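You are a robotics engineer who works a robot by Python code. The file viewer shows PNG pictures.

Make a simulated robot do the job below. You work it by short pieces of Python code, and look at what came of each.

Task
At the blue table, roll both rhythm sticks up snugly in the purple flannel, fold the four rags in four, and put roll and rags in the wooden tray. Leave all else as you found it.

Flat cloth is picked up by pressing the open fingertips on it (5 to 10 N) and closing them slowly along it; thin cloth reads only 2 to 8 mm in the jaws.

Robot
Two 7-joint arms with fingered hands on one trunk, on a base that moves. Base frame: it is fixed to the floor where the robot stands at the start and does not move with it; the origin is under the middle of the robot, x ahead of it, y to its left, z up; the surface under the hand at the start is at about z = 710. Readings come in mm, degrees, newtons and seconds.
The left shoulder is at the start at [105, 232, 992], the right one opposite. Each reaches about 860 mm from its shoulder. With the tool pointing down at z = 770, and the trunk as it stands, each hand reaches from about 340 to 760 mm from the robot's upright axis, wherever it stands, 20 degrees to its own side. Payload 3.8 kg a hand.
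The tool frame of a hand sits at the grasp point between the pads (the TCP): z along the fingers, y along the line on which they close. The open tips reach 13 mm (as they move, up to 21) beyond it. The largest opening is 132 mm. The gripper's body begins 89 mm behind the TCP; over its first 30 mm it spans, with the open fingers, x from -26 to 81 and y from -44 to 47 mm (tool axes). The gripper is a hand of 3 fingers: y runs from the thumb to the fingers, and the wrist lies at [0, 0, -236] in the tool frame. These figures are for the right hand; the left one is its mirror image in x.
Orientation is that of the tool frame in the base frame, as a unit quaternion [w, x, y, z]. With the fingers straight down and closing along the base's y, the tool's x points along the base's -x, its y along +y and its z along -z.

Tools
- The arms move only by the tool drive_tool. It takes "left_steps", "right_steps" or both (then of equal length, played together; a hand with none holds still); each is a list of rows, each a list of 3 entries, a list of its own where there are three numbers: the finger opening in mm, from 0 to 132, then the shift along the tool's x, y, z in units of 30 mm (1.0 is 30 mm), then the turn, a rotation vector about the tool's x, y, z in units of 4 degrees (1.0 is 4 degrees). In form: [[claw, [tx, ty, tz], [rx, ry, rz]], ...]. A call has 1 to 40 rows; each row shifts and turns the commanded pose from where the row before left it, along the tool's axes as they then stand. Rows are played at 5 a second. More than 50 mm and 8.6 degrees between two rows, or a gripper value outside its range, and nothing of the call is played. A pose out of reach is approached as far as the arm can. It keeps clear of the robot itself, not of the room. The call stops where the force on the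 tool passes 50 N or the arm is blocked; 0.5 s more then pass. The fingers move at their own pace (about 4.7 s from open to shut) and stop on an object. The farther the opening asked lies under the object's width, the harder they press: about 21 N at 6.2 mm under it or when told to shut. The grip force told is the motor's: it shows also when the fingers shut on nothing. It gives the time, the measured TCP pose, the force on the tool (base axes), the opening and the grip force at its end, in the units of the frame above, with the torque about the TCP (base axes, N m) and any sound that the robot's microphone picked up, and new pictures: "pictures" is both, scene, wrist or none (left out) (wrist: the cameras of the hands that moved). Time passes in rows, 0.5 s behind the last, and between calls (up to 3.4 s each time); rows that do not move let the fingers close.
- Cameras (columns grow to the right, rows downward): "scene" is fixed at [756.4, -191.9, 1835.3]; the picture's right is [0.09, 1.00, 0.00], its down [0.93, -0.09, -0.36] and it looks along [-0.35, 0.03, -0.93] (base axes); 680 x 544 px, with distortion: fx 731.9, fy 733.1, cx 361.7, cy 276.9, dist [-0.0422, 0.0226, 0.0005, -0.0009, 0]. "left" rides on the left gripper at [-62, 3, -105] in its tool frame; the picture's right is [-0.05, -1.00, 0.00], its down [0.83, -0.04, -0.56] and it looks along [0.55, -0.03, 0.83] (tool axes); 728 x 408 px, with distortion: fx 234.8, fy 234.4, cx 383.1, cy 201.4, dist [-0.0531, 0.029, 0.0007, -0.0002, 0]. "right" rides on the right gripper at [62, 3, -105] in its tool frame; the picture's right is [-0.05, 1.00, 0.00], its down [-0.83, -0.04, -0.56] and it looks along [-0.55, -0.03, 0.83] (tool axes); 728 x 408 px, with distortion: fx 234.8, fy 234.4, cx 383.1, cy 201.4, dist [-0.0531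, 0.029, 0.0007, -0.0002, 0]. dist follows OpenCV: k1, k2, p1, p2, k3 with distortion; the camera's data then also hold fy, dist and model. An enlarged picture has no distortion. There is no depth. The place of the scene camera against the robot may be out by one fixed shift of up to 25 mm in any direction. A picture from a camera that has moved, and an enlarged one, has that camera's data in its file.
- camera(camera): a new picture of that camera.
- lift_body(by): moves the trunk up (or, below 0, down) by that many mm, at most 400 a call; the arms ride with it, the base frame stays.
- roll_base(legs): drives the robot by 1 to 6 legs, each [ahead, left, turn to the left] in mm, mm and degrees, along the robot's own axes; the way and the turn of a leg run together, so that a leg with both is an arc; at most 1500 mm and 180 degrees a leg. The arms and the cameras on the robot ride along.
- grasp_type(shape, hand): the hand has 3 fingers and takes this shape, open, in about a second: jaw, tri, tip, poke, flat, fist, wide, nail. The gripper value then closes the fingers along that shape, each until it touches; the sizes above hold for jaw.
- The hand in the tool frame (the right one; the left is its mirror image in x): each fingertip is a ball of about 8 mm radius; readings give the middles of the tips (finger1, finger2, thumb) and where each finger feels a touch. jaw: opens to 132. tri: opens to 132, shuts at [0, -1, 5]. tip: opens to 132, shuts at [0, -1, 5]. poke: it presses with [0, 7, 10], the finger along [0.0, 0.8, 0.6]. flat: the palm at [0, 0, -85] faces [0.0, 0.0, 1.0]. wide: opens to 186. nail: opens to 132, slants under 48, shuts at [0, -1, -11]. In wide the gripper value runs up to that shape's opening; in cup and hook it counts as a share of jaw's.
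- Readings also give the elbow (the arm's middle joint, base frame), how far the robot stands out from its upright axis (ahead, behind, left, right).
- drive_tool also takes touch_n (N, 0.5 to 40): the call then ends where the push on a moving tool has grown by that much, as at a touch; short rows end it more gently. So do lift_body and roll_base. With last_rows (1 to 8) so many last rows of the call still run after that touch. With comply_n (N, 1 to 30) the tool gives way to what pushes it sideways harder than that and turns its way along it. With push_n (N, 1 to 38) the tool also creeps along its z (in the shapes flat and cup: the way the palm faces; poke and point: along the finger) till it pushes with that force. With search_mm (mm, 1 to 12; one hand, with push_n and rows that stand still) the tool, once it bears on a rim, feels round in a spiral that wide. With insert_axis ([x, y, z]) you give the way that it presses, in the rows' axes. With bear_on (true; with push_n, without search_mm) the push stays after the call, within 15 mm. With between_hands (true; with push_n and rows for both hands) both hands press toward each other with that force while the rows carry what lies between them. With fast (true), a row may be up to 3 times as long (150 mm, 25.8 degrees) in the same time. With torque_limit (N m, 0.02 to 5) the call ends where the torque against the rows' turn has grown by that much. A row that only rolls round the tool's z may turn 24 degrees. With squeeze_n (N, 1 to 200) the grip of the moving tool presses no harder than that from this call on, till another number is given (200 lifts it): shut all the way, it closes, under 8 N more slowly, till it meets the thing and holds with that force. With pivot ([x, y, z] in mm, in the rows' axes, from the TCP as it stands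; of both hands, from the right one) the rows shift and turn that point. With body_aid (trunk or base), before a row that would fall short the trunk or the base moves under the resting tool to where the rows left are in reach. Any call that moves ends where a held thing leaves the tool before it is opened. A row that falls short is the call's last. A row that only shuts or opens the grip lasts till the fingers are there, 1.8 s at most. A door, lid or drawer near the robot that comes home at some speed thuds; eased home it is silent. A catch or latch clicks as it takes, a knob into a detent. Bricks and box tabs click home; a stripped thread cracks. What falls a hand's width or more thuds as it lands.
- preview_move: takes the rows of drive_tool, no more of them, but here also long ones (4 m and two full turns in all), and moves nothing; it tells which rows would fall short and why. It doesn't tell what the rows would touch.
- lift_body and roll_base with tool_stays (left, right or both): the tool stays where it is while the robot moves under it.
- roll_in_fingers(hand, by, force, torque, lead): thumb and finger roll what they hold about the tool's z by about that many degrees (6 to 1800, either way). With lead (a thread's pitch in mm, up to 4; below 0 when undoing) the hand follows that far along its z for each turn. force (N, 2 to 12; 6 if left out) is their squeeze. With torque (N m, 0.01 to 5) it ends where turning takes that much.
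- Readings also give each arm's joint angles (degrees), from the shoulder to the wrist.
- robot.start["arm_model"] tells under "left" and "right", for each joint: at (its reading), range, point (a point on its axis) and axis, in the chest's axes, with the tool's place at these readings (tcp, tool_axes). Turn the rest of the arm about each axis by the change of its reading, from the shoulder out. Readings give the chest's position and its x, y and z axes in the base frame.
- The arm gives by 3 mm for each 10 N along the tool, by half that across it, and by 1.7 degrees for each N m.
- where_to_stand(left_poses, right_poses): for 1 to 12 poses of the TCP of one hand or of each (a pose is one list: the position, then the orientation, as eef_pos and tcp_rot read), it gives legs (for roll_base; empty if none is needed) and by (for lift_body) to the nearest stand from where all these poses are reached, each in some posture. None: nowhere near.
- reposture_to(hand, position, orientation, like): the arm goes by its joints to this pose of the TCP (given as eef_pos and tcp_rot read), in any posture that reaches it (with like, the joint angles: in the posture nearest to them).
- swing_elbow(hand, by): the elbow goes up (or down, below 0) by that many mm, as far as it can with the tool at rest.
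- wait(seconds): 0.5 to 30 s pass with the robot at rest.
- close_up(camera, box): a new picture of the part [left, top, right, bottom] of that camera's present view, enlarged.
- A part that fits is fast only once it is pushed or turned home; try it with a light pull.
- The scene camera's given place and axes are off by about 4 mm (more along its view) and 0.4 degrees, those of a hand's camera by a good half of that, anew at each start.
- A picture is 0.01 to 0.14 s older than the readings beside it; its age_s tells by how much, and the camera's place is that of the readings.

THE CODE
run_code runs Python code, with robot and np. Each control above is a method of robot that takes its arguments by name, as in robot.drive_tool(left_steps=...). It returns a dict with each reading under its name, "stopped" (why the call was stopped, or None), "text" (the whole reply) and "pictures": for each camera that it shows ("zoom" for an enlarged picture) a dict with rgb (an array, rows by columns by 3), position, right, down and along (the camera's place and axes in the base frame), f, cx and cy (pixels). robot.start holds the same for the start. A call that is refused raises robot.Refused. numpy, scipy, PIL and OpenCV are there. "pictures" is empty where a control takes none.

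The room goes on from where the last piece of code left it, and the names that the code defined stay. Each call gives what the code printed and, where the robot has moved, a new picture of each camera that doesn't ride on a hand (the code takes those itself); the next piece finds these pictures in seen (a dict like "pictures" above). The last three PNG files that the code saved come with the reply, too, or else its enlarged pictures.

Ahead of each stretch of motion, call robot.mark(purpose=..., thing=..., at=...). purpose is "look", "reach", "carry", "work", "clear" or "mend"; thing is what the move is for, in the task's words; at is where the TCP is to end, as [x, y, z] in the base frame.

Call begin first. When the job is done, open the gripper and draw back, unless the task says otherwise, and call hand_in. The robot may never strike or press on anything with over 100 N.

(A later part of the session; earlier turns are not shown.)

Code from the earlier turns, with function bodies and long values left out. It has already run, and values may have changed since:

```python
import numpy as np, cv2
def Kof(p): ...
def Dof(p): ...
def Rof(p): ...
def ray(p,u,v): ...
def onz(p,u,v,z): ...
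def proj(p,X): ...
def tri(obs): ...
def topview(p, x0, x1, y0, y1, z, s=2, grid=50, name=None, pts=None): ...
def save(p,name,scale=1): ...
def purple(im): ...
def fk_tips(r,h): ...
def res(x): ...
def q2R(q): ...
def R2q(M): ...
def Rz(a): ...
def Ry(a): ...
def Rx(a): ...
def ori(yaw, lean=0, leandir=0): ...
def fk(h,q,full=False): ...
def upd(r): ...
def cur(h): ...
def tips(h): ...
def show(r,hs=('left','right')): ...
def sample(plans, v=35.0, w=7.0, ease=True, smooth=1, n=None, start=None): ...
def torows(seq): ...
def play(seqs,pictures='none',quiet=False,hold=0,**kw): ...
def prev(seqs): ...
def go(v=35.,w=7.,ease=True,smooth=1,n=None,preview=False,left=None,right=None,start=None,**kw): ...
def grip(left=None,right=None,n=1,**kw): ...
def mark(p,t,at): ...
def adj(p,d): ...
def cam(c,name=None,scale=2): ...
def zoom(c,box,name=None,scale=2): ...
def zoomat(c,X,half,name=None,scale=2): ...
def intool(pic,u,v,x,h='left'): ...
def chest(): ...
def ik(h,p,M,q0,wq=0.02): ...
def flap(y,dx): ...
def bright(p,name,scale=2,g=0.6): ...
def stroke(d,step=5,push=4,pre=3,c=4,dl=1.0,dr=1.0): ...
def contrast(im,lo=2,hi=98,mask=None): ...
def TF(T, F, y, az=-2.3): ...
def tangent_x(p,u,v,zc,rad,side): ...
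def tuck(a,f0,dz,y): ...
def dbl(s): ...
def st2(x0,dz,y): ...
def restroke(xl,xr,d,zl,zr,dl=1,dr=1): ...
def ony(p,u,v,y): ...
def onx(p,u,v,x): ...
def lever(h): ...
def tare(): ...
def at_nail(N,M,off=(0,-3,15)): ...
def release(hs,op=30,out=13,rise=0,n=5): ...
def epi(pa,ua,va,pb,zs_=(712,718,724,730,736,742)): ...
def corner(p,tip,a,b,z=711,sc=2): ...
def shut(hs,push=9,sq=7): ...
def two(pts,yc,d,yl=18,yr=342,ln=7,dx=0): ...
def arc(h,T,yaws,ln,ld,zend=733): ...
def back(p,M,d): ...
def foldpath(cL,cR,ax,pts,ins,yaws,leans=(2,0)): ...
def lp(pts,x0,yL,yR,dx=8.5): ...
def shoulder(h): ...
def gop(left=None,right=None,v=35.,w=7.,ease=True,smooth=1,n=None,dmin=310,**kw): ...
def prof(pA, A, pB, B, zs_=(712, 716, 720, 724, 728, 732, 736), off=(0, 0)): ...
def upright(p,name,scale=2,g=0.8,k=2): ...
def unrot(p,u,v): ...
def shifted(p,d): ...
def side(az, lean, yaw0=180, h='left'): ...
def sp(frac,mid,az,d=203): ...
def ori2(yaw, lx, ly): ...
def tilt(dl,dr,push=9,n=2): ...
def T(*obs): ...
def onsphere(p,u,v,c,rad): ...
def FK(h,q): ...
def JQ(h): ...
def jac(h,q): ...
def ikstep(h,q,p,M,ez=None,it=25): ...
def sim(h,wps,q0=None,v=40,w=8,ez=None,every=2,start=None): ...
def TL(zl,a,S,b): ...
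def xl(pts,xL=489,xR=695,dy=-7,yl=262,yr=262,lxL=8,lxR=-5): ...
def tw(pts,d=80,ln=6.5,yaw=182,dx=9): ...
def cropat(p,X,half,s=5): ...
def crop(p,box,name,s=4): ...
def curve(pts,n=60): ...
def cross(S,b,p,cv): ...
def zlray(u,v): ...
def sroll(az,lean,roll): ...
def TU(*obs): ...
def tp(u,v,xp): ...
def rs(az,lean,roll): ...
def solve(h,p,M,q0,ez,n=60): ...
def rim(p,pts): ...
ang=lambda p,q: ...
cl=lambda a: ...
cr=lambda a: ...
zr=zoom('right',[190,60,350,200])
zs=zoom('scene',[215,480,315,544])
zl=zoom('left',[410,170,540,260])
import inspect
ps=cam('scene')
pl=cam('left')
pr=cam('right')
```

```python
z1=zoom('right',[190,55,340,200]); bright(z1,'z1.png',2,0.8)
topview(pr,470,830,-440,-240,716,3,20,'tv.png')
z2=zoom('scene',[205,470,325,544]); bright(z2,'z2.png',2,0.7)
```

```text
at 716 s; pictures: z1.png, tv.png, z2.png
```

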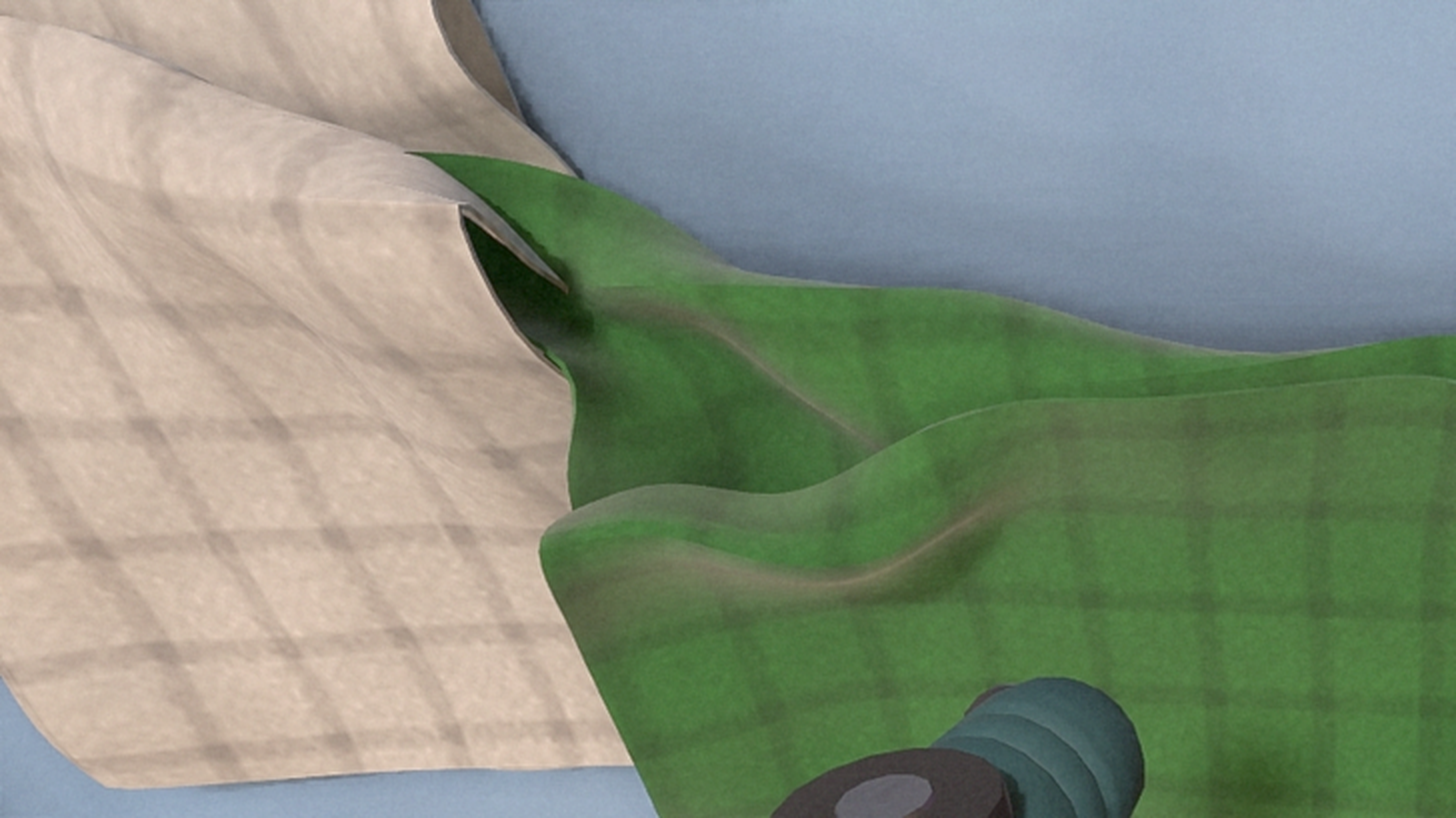

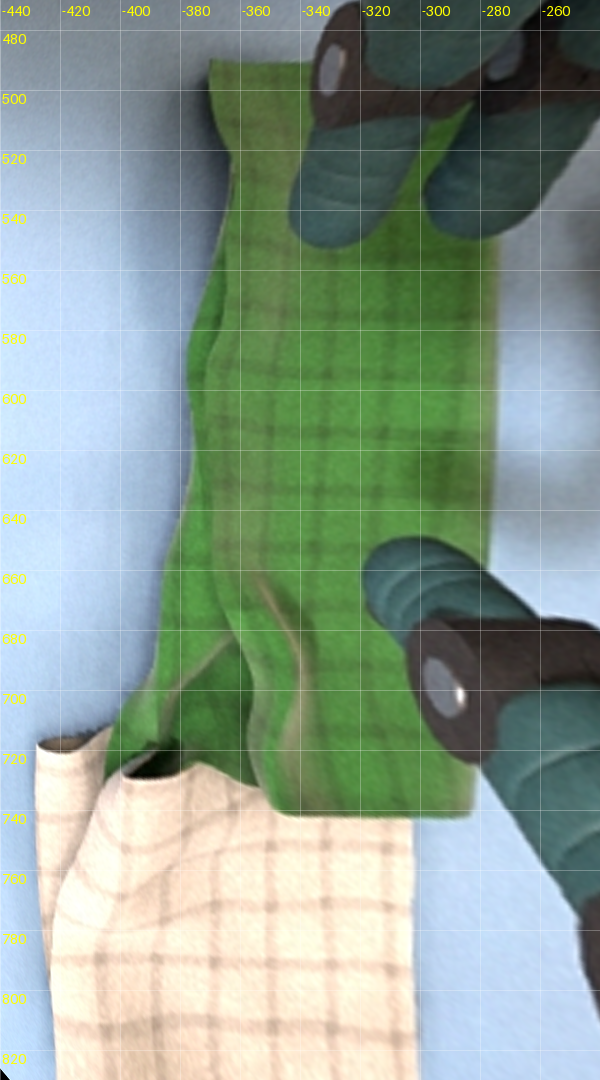

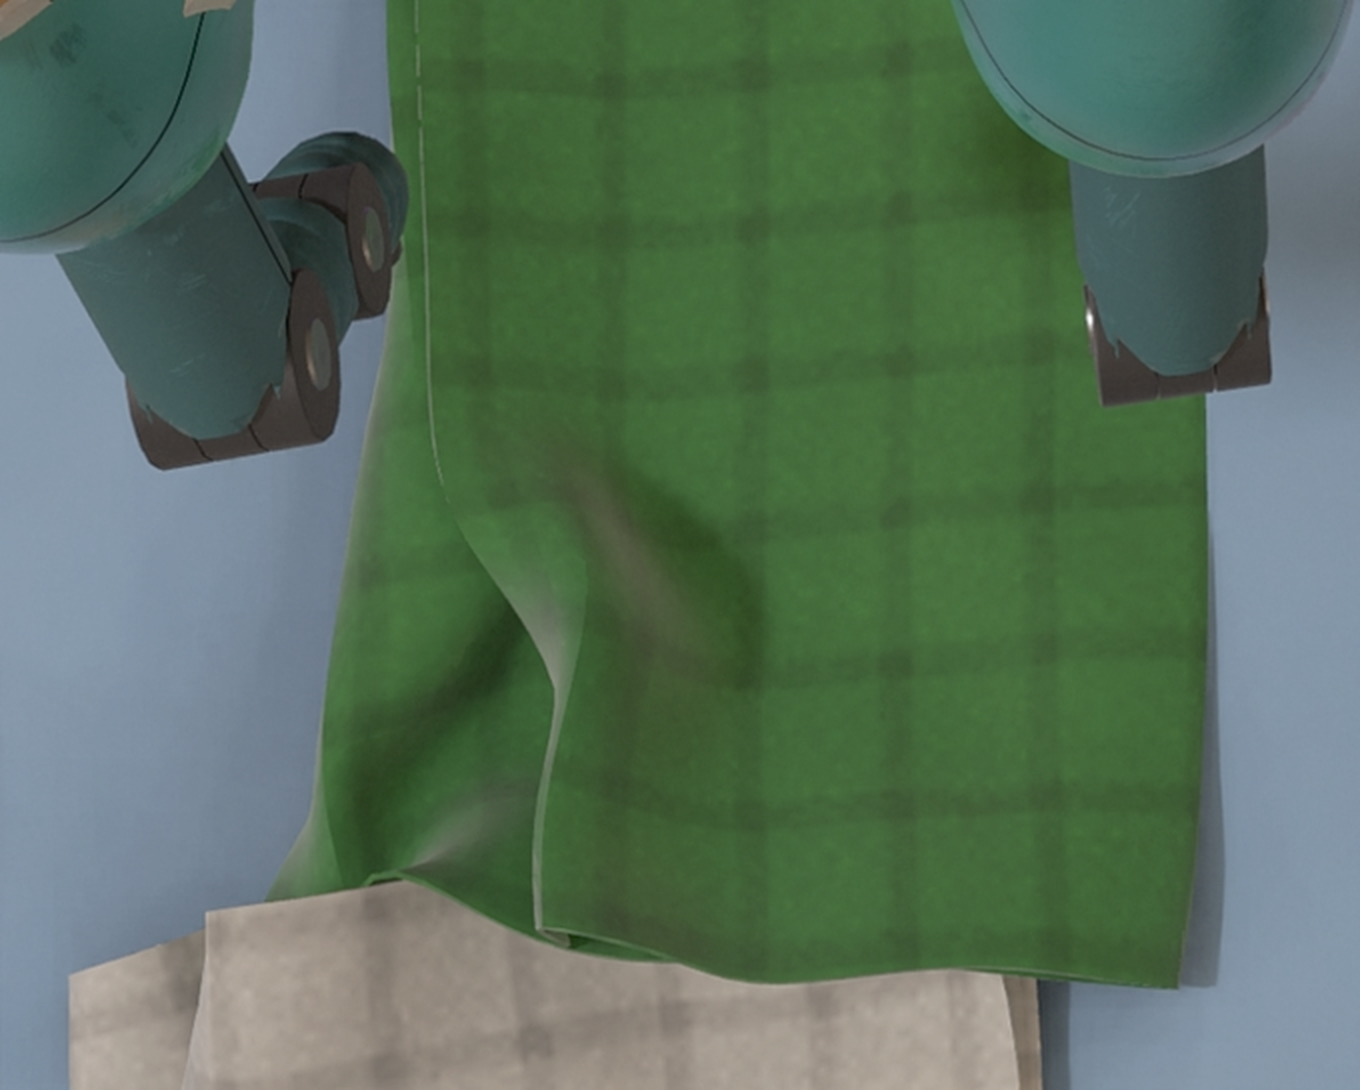

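```python
print(T((z2,537,928),(z1,541,538)))
print(T((z2,207,912),(z1,461,205)))
print(T((z2,372,880),(z1,570,290)))
print(T((z2,70,975),(z1,435,5)))
print(T((z2,445,495),(z1,1010,405)))
print(T((z2,555,690),(z1,790,493)))
print(pr['position'])
zl=zoom('left',[420,130,560,270]); bright(zl,'zl.png',2,0.8)
print(JQ('left').round(),JQ('right').round())
q=sim('right',[((680,-375,800),ori2(235,0,3),40,40),((703,-356,765),ori2(262,0,0),32,30),((703,-356,738),ori2(262,0,0),30,15)])
```

```text
(array([ 716.1, -356.5,  742.3]), [7.0, 7.0])
(array([ 708.9, -398.6,  739.9]), [7.0, 7.0])
(array([ 708.3, -382. ,  723.2]), [9.1, 9.1])
(array([ 712.8, -418. ,  724.1]), [5.5, 5.5])
(array([ 658.1, -366. ,  713.1]), [2.4, 2.4])
(array([ 687.6, -354.6,  724.6]), [6.9, 6.9])
[ 604.1 -445.1  909.4]
[ 95.  50. -79. 110.  85. -75. -98.] [ 94.  46. -76. 107. -97.  78.  79.]
0 [ 94  46 -76 107 -97  78  79] elbow [ 536. -686. 1083.] margin 36 j 4
2 [ 95  45 -76 103 -96  78  65] elbow [ 539. -679. 1085.] margin 36 j 6
4 [ 96  44 -77  98 -96  78  45] elbow [ 543. -668. 1086.] margin 36 j 6
6 [ 97  42 -78  92 -95  78  26] elbow [ 546. -658. 1087.] margin 36 j 6
8 [ 97  39 -79  86 -95  78   7] elbow [ 550. -641. 1084.] margin 37 j 6
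10 [ 98  34 -81  78 -96  77 -11] elbow [ 554. -616. 1074.] margin 37 j 6
12 [ 96  31 -83  74 -97  76 -18] elbow [ 553. -603. 1062.] margin 39 j 6
13 [ 96  30 -83  73 -98  75 -18] elbow [ 552. -601. 1057.] margin 40 j 6
at 716 s; pictures: zl.png
```

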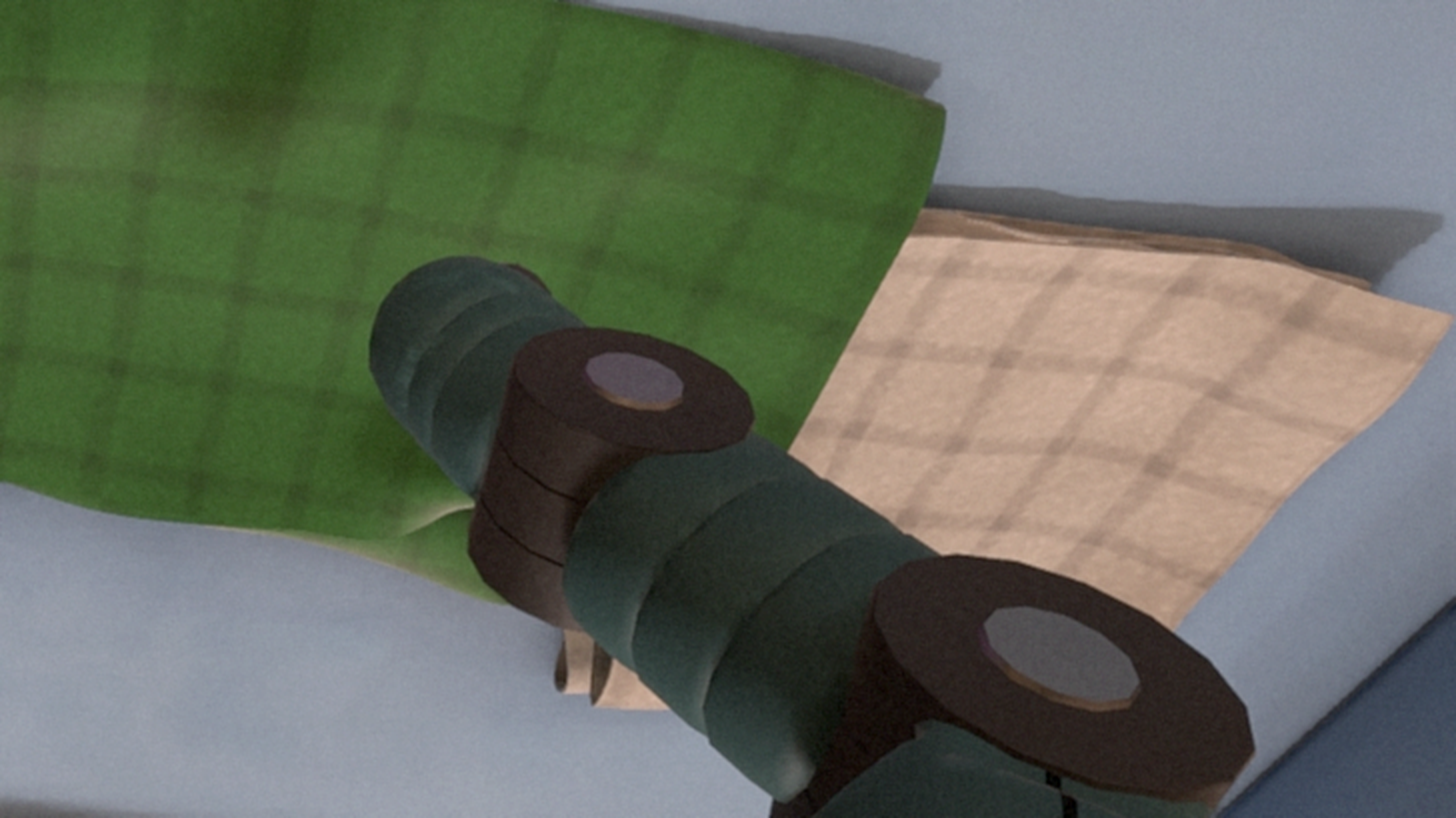

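```python
def sh(p,d):
    q=dict(p); q['position']=np.array(p['position'],float)+np.array(d,float); return q
for dy in (-5,-8):
    zz=sh(z2,(13,dy,0))
    for a,b in [((537,928),(541,538)),((207,912),(461,205)),((372,880),(570,290)),((70,975),(435,5)),((445,495),(1010,405)),((555,690),(790,493)),((540,830),(650,487)),((620,540),(900,568))]:
        print(dy,T((zz,*a),(z1,*b)))
print(T((z2,1178,988),(zl,945,108)))
print(T((zz,1178,988),(pr,510,408)))
```

```text
-5 (array([ 724.9, -357.7,  736.1]), [0.9, 0.9])
-5 (array([ 718.6, -400.6,  730. ]), [1.5, 1.5])
-5 (array([ 717.5, -383.7,  714. ]), [3.3, 3.3])
-5 (array([ 723.1, -420.9,  711.5]), [0.4, 0.4])
-5 (array([ 665. , -367.9,  708.5]), [4.4, 4.4])
-5 (array([ 695.4, -356.1,  718.8]), [0.4, 0.4])
-5 (array([ 713.2, -359. ,  723.4]), [1.5, 1.5])
-5 (array([ 678.6, -346. ,  725.6]), [0.7, 0.7])
-8 (array([ 724.2, -359.6,  738.2]), [0.2, 0.2])
-8 (array([ 718. , -402.2,  732.1]), [0.2, 0.2])
-8 (array([ 716.9, -385.4,  716.3]), [2.1, 2.1])
-8 (array([ 722.6, -422.2,  713.5]), [0.9, 0.9])
-8 (array([ 664.7, -369.9,  712.3]), [5.3, 5.3])
-8 (array([ 694.8, -358. ,  721.6]), [0.6, 0.6])
-8 (array([ 712.5, -360.9,  725.9]), [0.4, 0.4])
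-8 (array([ 678.1, -348.1,  728.6]), [0.2, 0.2])
(array([ 725.3, -275.7,  720.1]), [2.3, 2.3])
(array([ 740.4, -282.8,  715.9]), [1.4, 1.4])
at 716 s; pictures: none, as the robot has not moved
```

```python
mark('reach','green rag, far top corner',[707,-351,735])
r=gop(right=[((675,-373,802),ori2(235,0,3),38,40),((707,-352,768),ori2(262,0,0),30,30),((707,-351,748),ori2(262,0,0),30,15)],w=8)
print(tips('right'))
pr=cam('right'); pl=cam('left'); bright(pr,'r.png',2,0.8)
z1=zoom('right',[290,110,480,260]); bright(z1,'z1.png',2,0.8)
zl=zoom('left',[400,130,560,270]); bright(zl,'zl.png',2,0.8)
```

```text
t 718.9 stopped: None
  right [ 707.3 -351.7  748.4] yaw -97.8 z [ 0. -0. -1.] F [-0.1, -0.5, 0.8] gap 29.2 gf 0.1 q [97, 30, -82, 72, -97, 76, -18]
  | right joints allow a turn about the tool's z of: [190.0, -150.0]
  | stops so far: 2
[[ 716.47524175 -376.99742764  743.341829  ]
 [ 693.44425505 -372.73760848  742.33803981]
 [ 709.78086897 -328.53635088  744.61045535]]
at 719 s; pictures: scene, r.png, z1.png, zl.png
```

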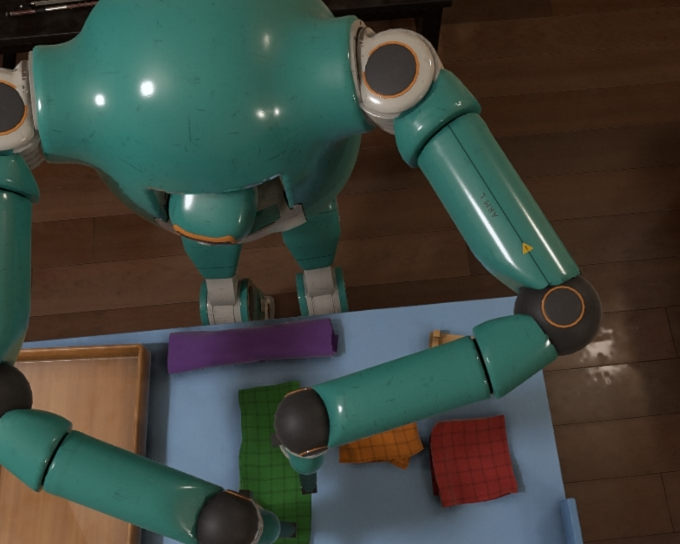

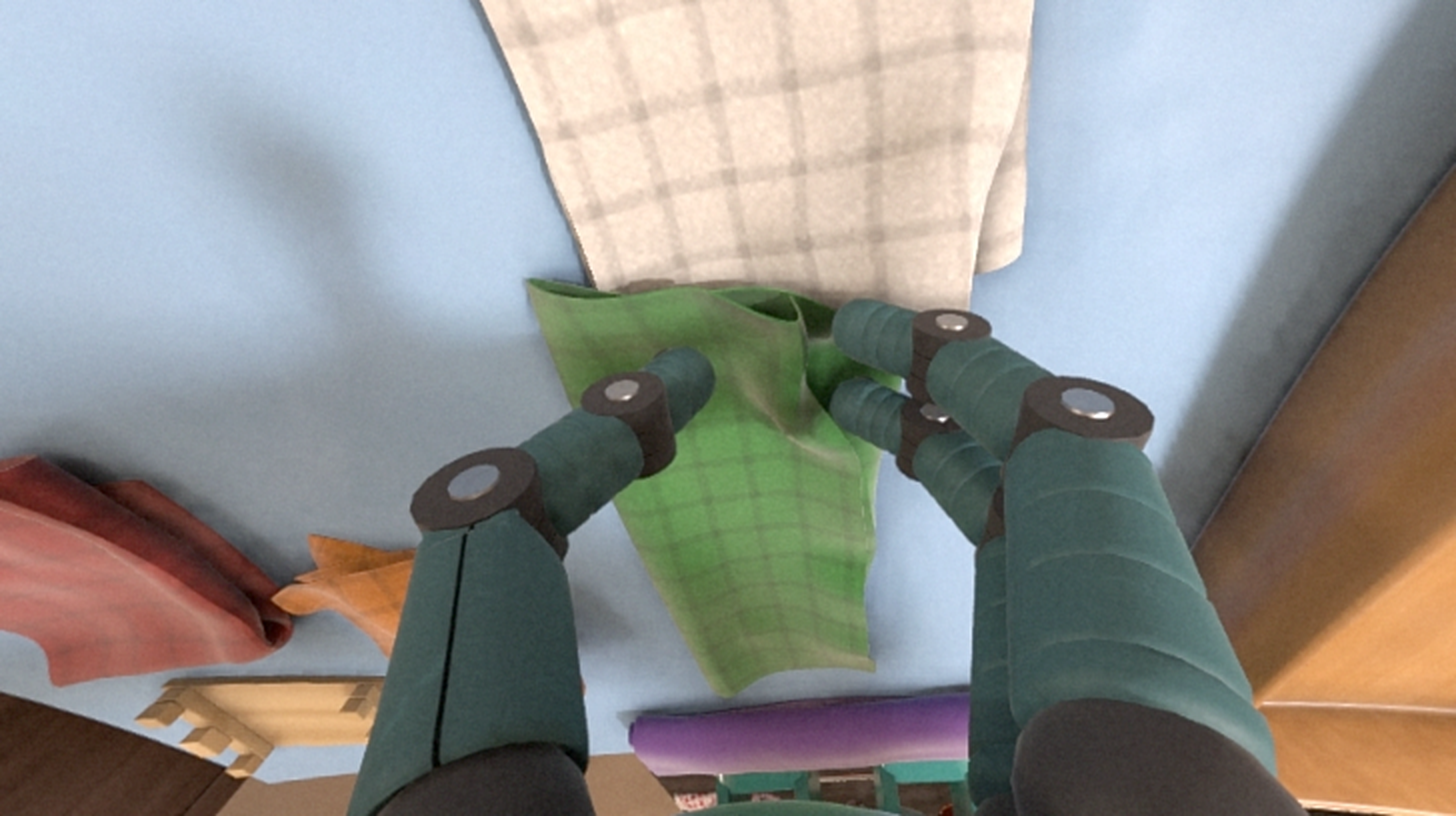

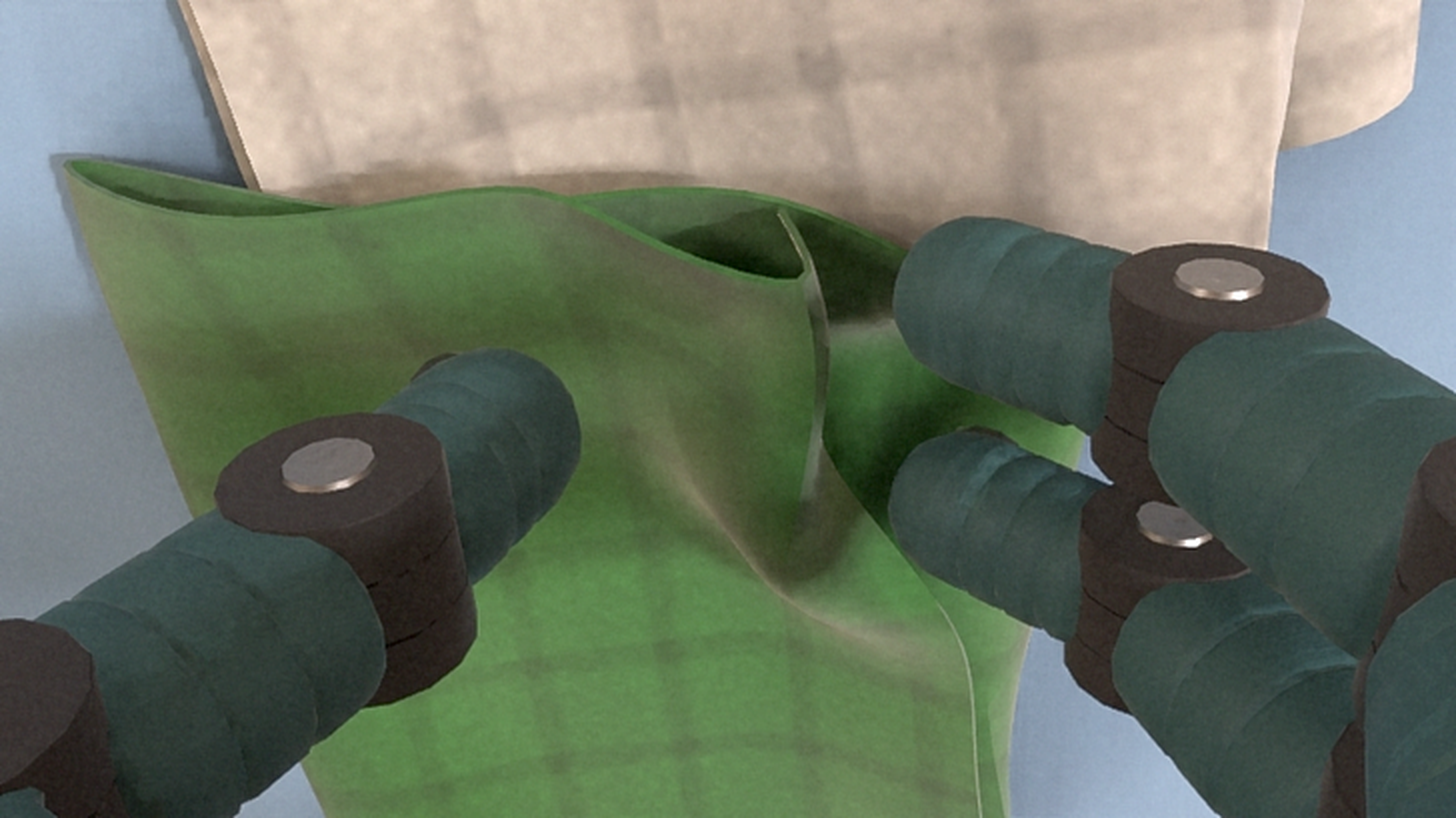

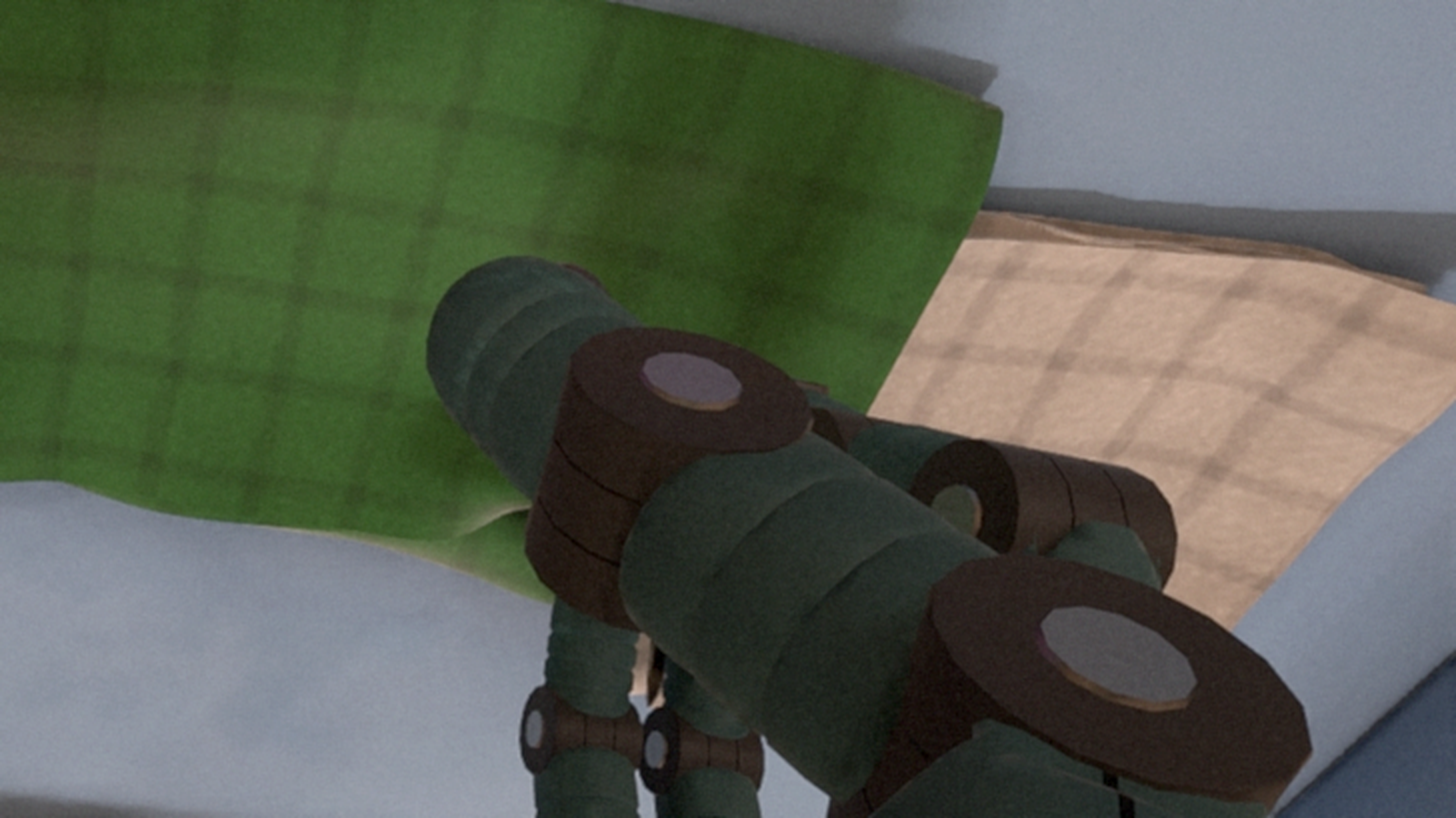

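```python
mark('work','green rag, far top corner',[708,-352,735])
r=gop(right=[((708,-352,735),ori2(262,0,0),30,10)])
r=grip(None,0,n=2,squeeze_n=8)
print(tips('right'))
z1=zoom('right',[290,110,480,260]); bright(z1,'z1.png',2,0.8)
```

```text
t 719.7 stopped: None
  right [ 708.2 -351.7  735.3] yaw -97.8 z [ 0.  0. -1.] F [-0.2, -0.5, 0.7] gap 29.2 gf 0.1 q [96, 29, -83, 71, -98, 74, -19]
  | right joints allow a turn about the tool's z of: [190.0, -150.0]
  | stops so far: 2
t 721.4 stopped: None
  right [ 708.1 -351.9  735.4] yaw -97.9 z [ 0.  0. -1.] F [0.0, -0.5, 0.6] gap 0.0 gf 7.9 q [96, 29, -83, 71, -98, 74, -19]
  | left_mean force: [0.76, -0.48, 0.22]
  | right_mean force: [-0.02, -0.39, 0.6]
  | right joints allow a turn about the tool's z of: [190.0, -150.0]
  | stops so far: 2
[[ 719.23824594 -357.65910921  728.72601029]
 [ 695.22426344 -353.91898712  728.73748552]
 [ 709.03930762 -344.53925326  730.73126263]]
at 721 s; pictures: scene, z1.png
```

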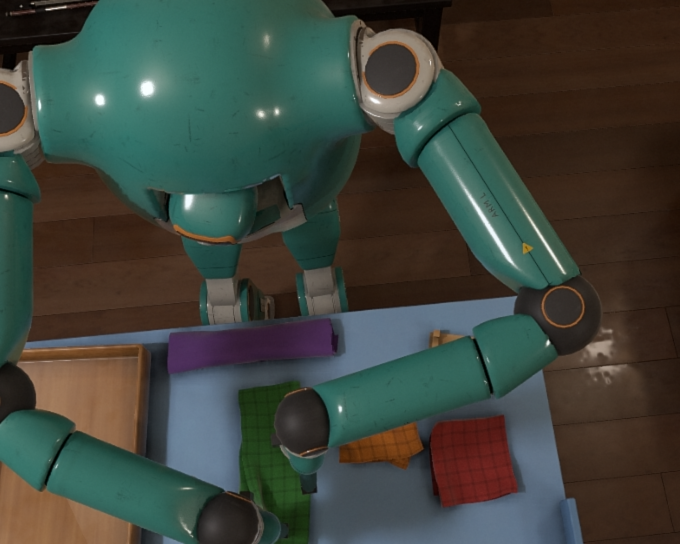

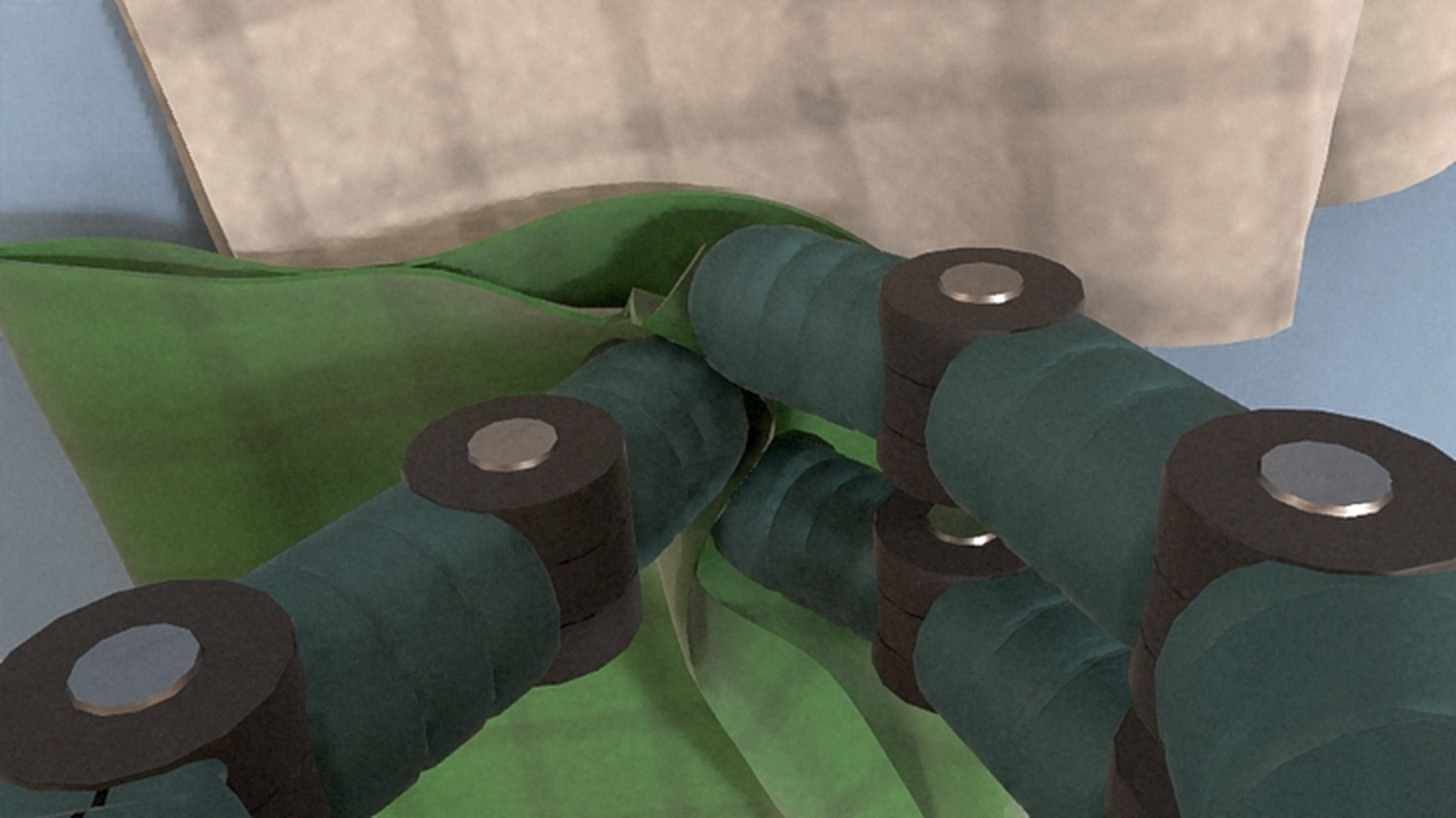

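```python
mark('work','green rag, far top corner',[706,-380,741])
r=gop(right=[((707,-360,748),ori2(262,0,0),0,12),((706,-380,744),ori2(262,0,0),0,10)])
pr=cam('right'); bright(pr,'r.png',2,0.8)
z1=zoom('right',[250,100,480,270]); bright(z1,'z1.png',2,0.8)
z2=zoom('scene',[195,370,345,544]); bright(z2,'z2.png',2,0.7)
```

```text
t 723.0 stopped: None
  right [ 705.9 -379.4  743.8] yaw -97.9 z [-0.    0.01 -1.  ] F [-0.1, -0.1, 0.3] gap 0.0 gf 7.9 q [95, 34, -82, 76, -97, 75, -19]
  | right joints allow a turn about the tool's z of: [190.0, -150.0]
  | stops so far: 2
at 723 s; pictures: scene, r.png, z1.png, z2.png
```

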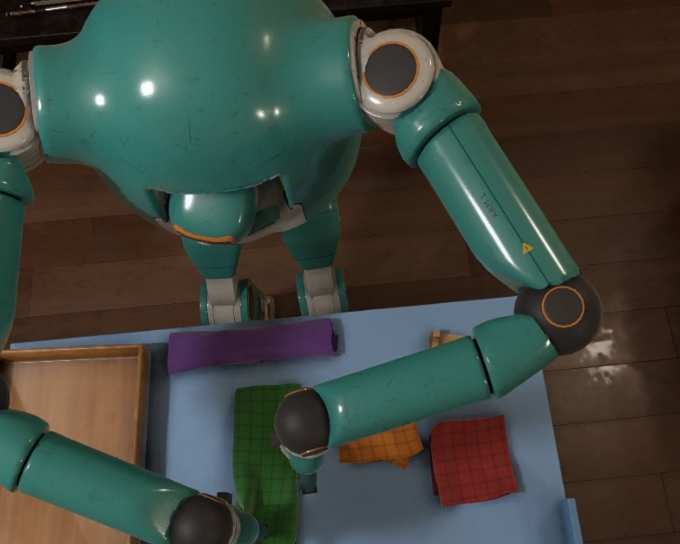

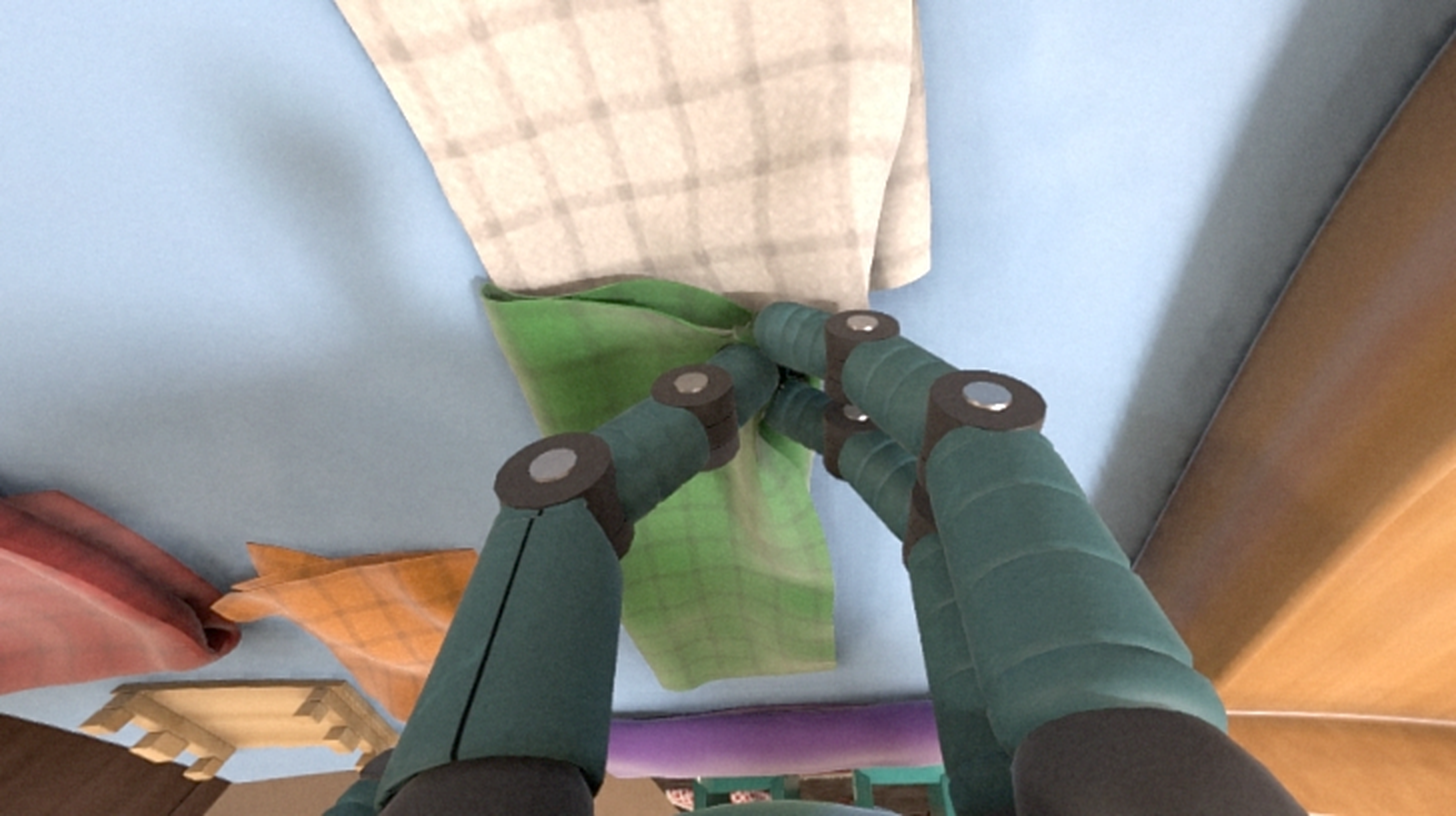

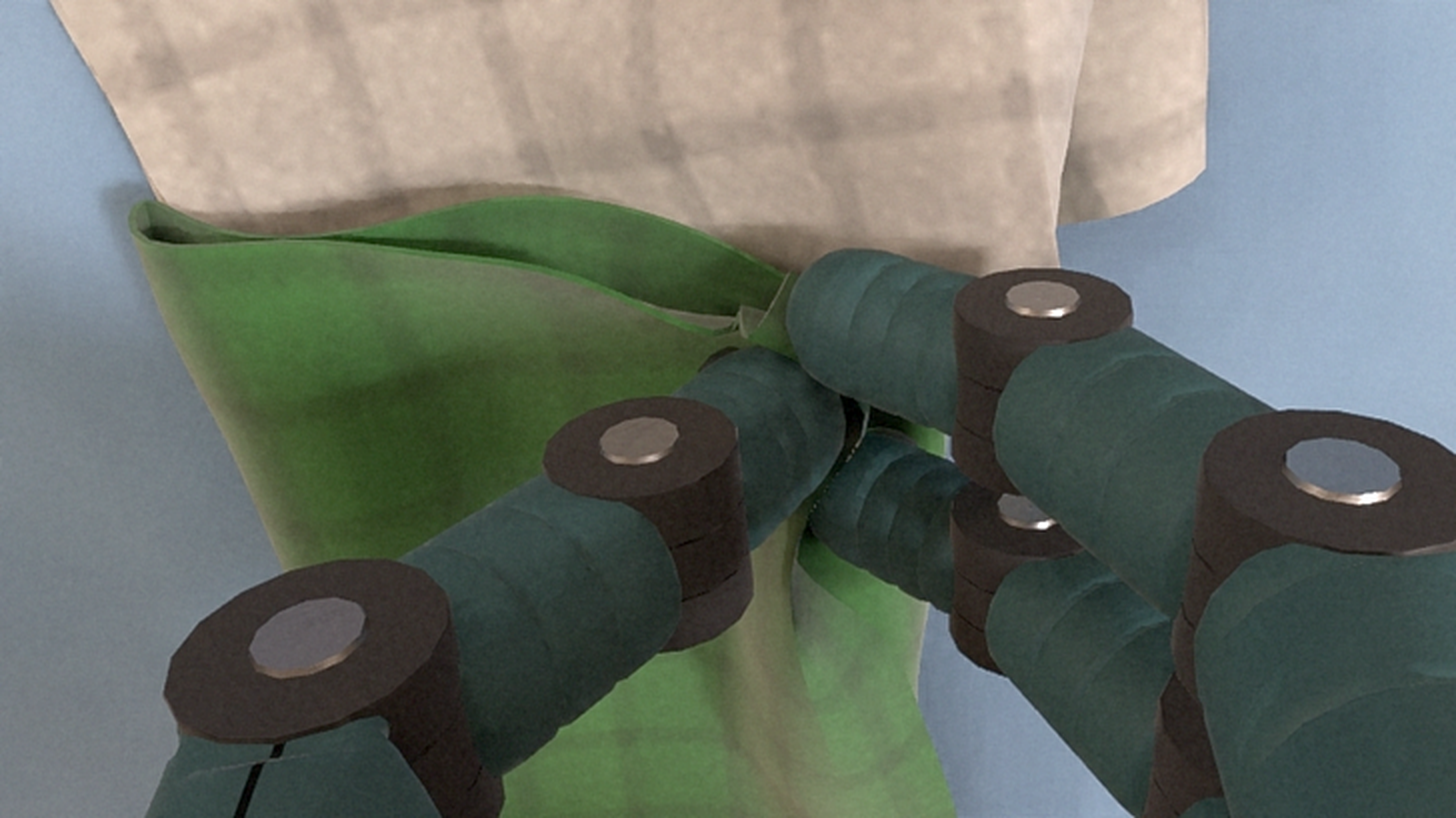

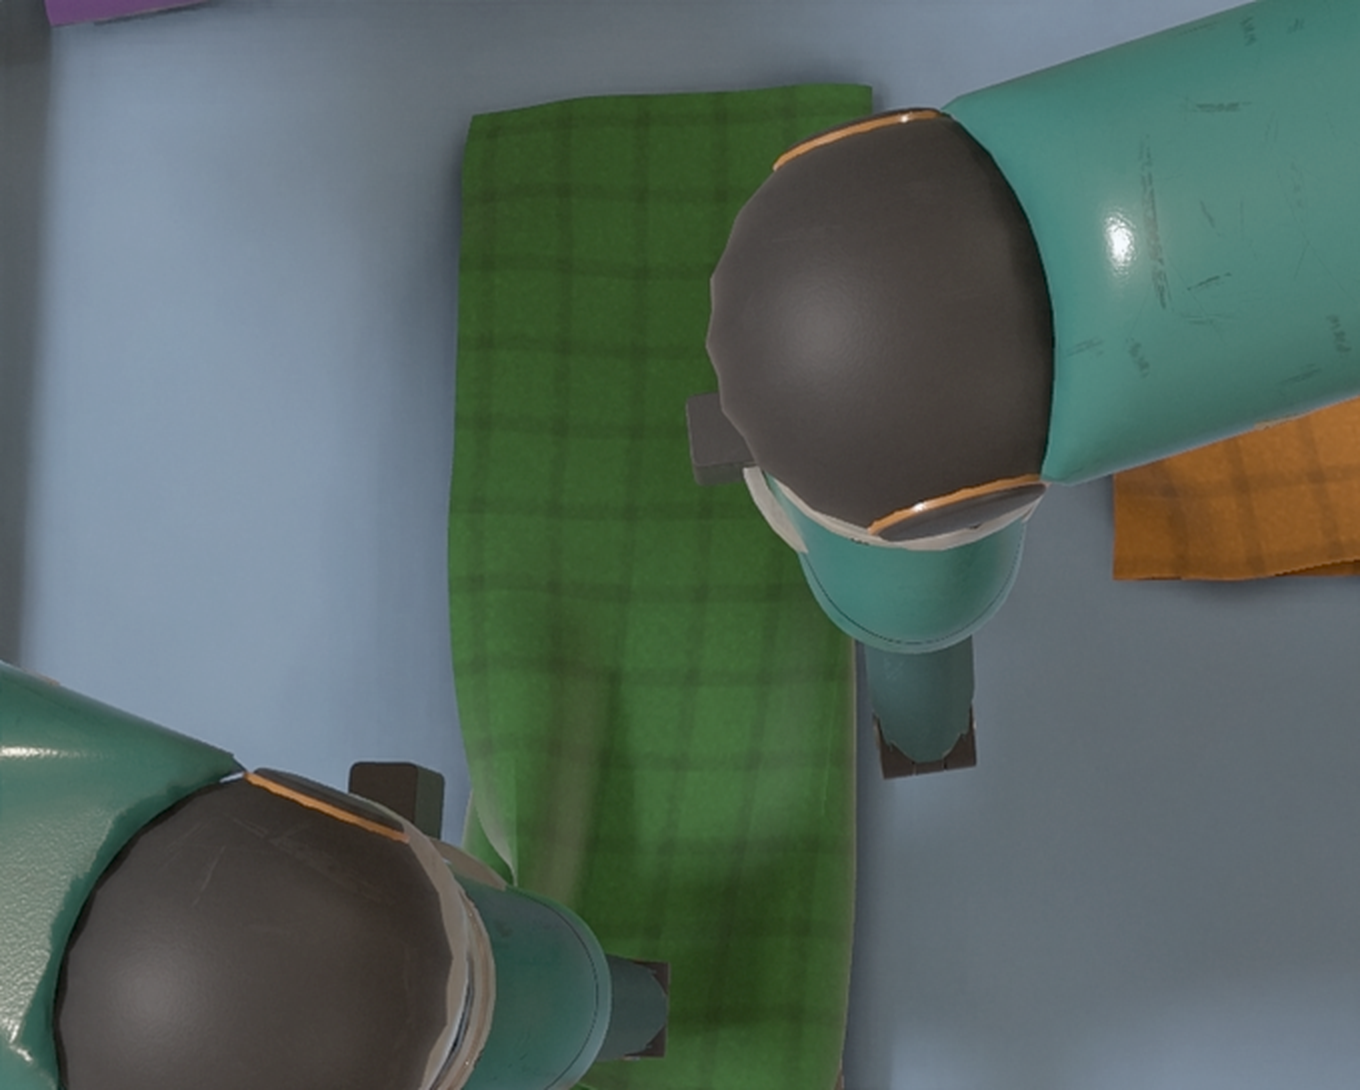

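```python
r=gop(right=[((706,-386,737),ori2(262,0,-8),0,10)])
mark('clear','green rag',[610,-372,805])
r=grip(None,18,n=2)
r=gop(right=[((705,-383,765),ori2(262,0,-5),22,20),((680,-382,795),ori2(238,0,2),36,35),((609,-376,805),ori2(180,-1.2,6.3),50,40)],w=8)
pr=cam('right'); bright(pr,'r.png',2,0.8)
topview(pr,470,830,-440,-240,716,3,20,'tv.png')
z2=zoom('scene',[195,370,345,544]); bright(z2,'z2.png',2,0.7)
```

```text
t 723.8 stopped: None
  right [ 706.6 -386.2  737.7] yaw -98.5 z [-0.   -0.15 -0.99] F [-0.2, 0.0, 0.5] gap 0.0 gf 7.9 q [97, 29, -86, 71, -99, 80, -18]
  | right joints allow a turn about the tool's z of: [190.0, -150.0]
  | stops so far: 2
t 724.9 stopped: None
  right [ 706.5 -386.3  737.6] yaw -98.3 z [-0.   -0.14 -0.99] F [-0.1, -0.3, 0.5] gap 19.0 gf 0.0 q [97, 29, -86, 71, -99, 80, -18]
  | left_mean force: [0.68, -0.48, 0.19]
  | right_mean force: [-0.19, -0.22, 0.36]
  | right joints allow a turn about the tool's z of: [190.0, -150.0]
  | stops so far: 2
t 728.0 stopped: None
  right [ 608.6 -375.5  804.3] yaw -179.9 z [-0.02  0.11 -0.99] F [0.1, -0.3, 0.7] gap 49.6 gf 0.0 q [93, 46, -76, 106, -98, 77, 80]
  | right joints allow a turn about the tool's z of: [90.0, -250.0]
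  | stops so far: 2
at 728 s; pictures: scene, r.png, tv.png, z2.png
```

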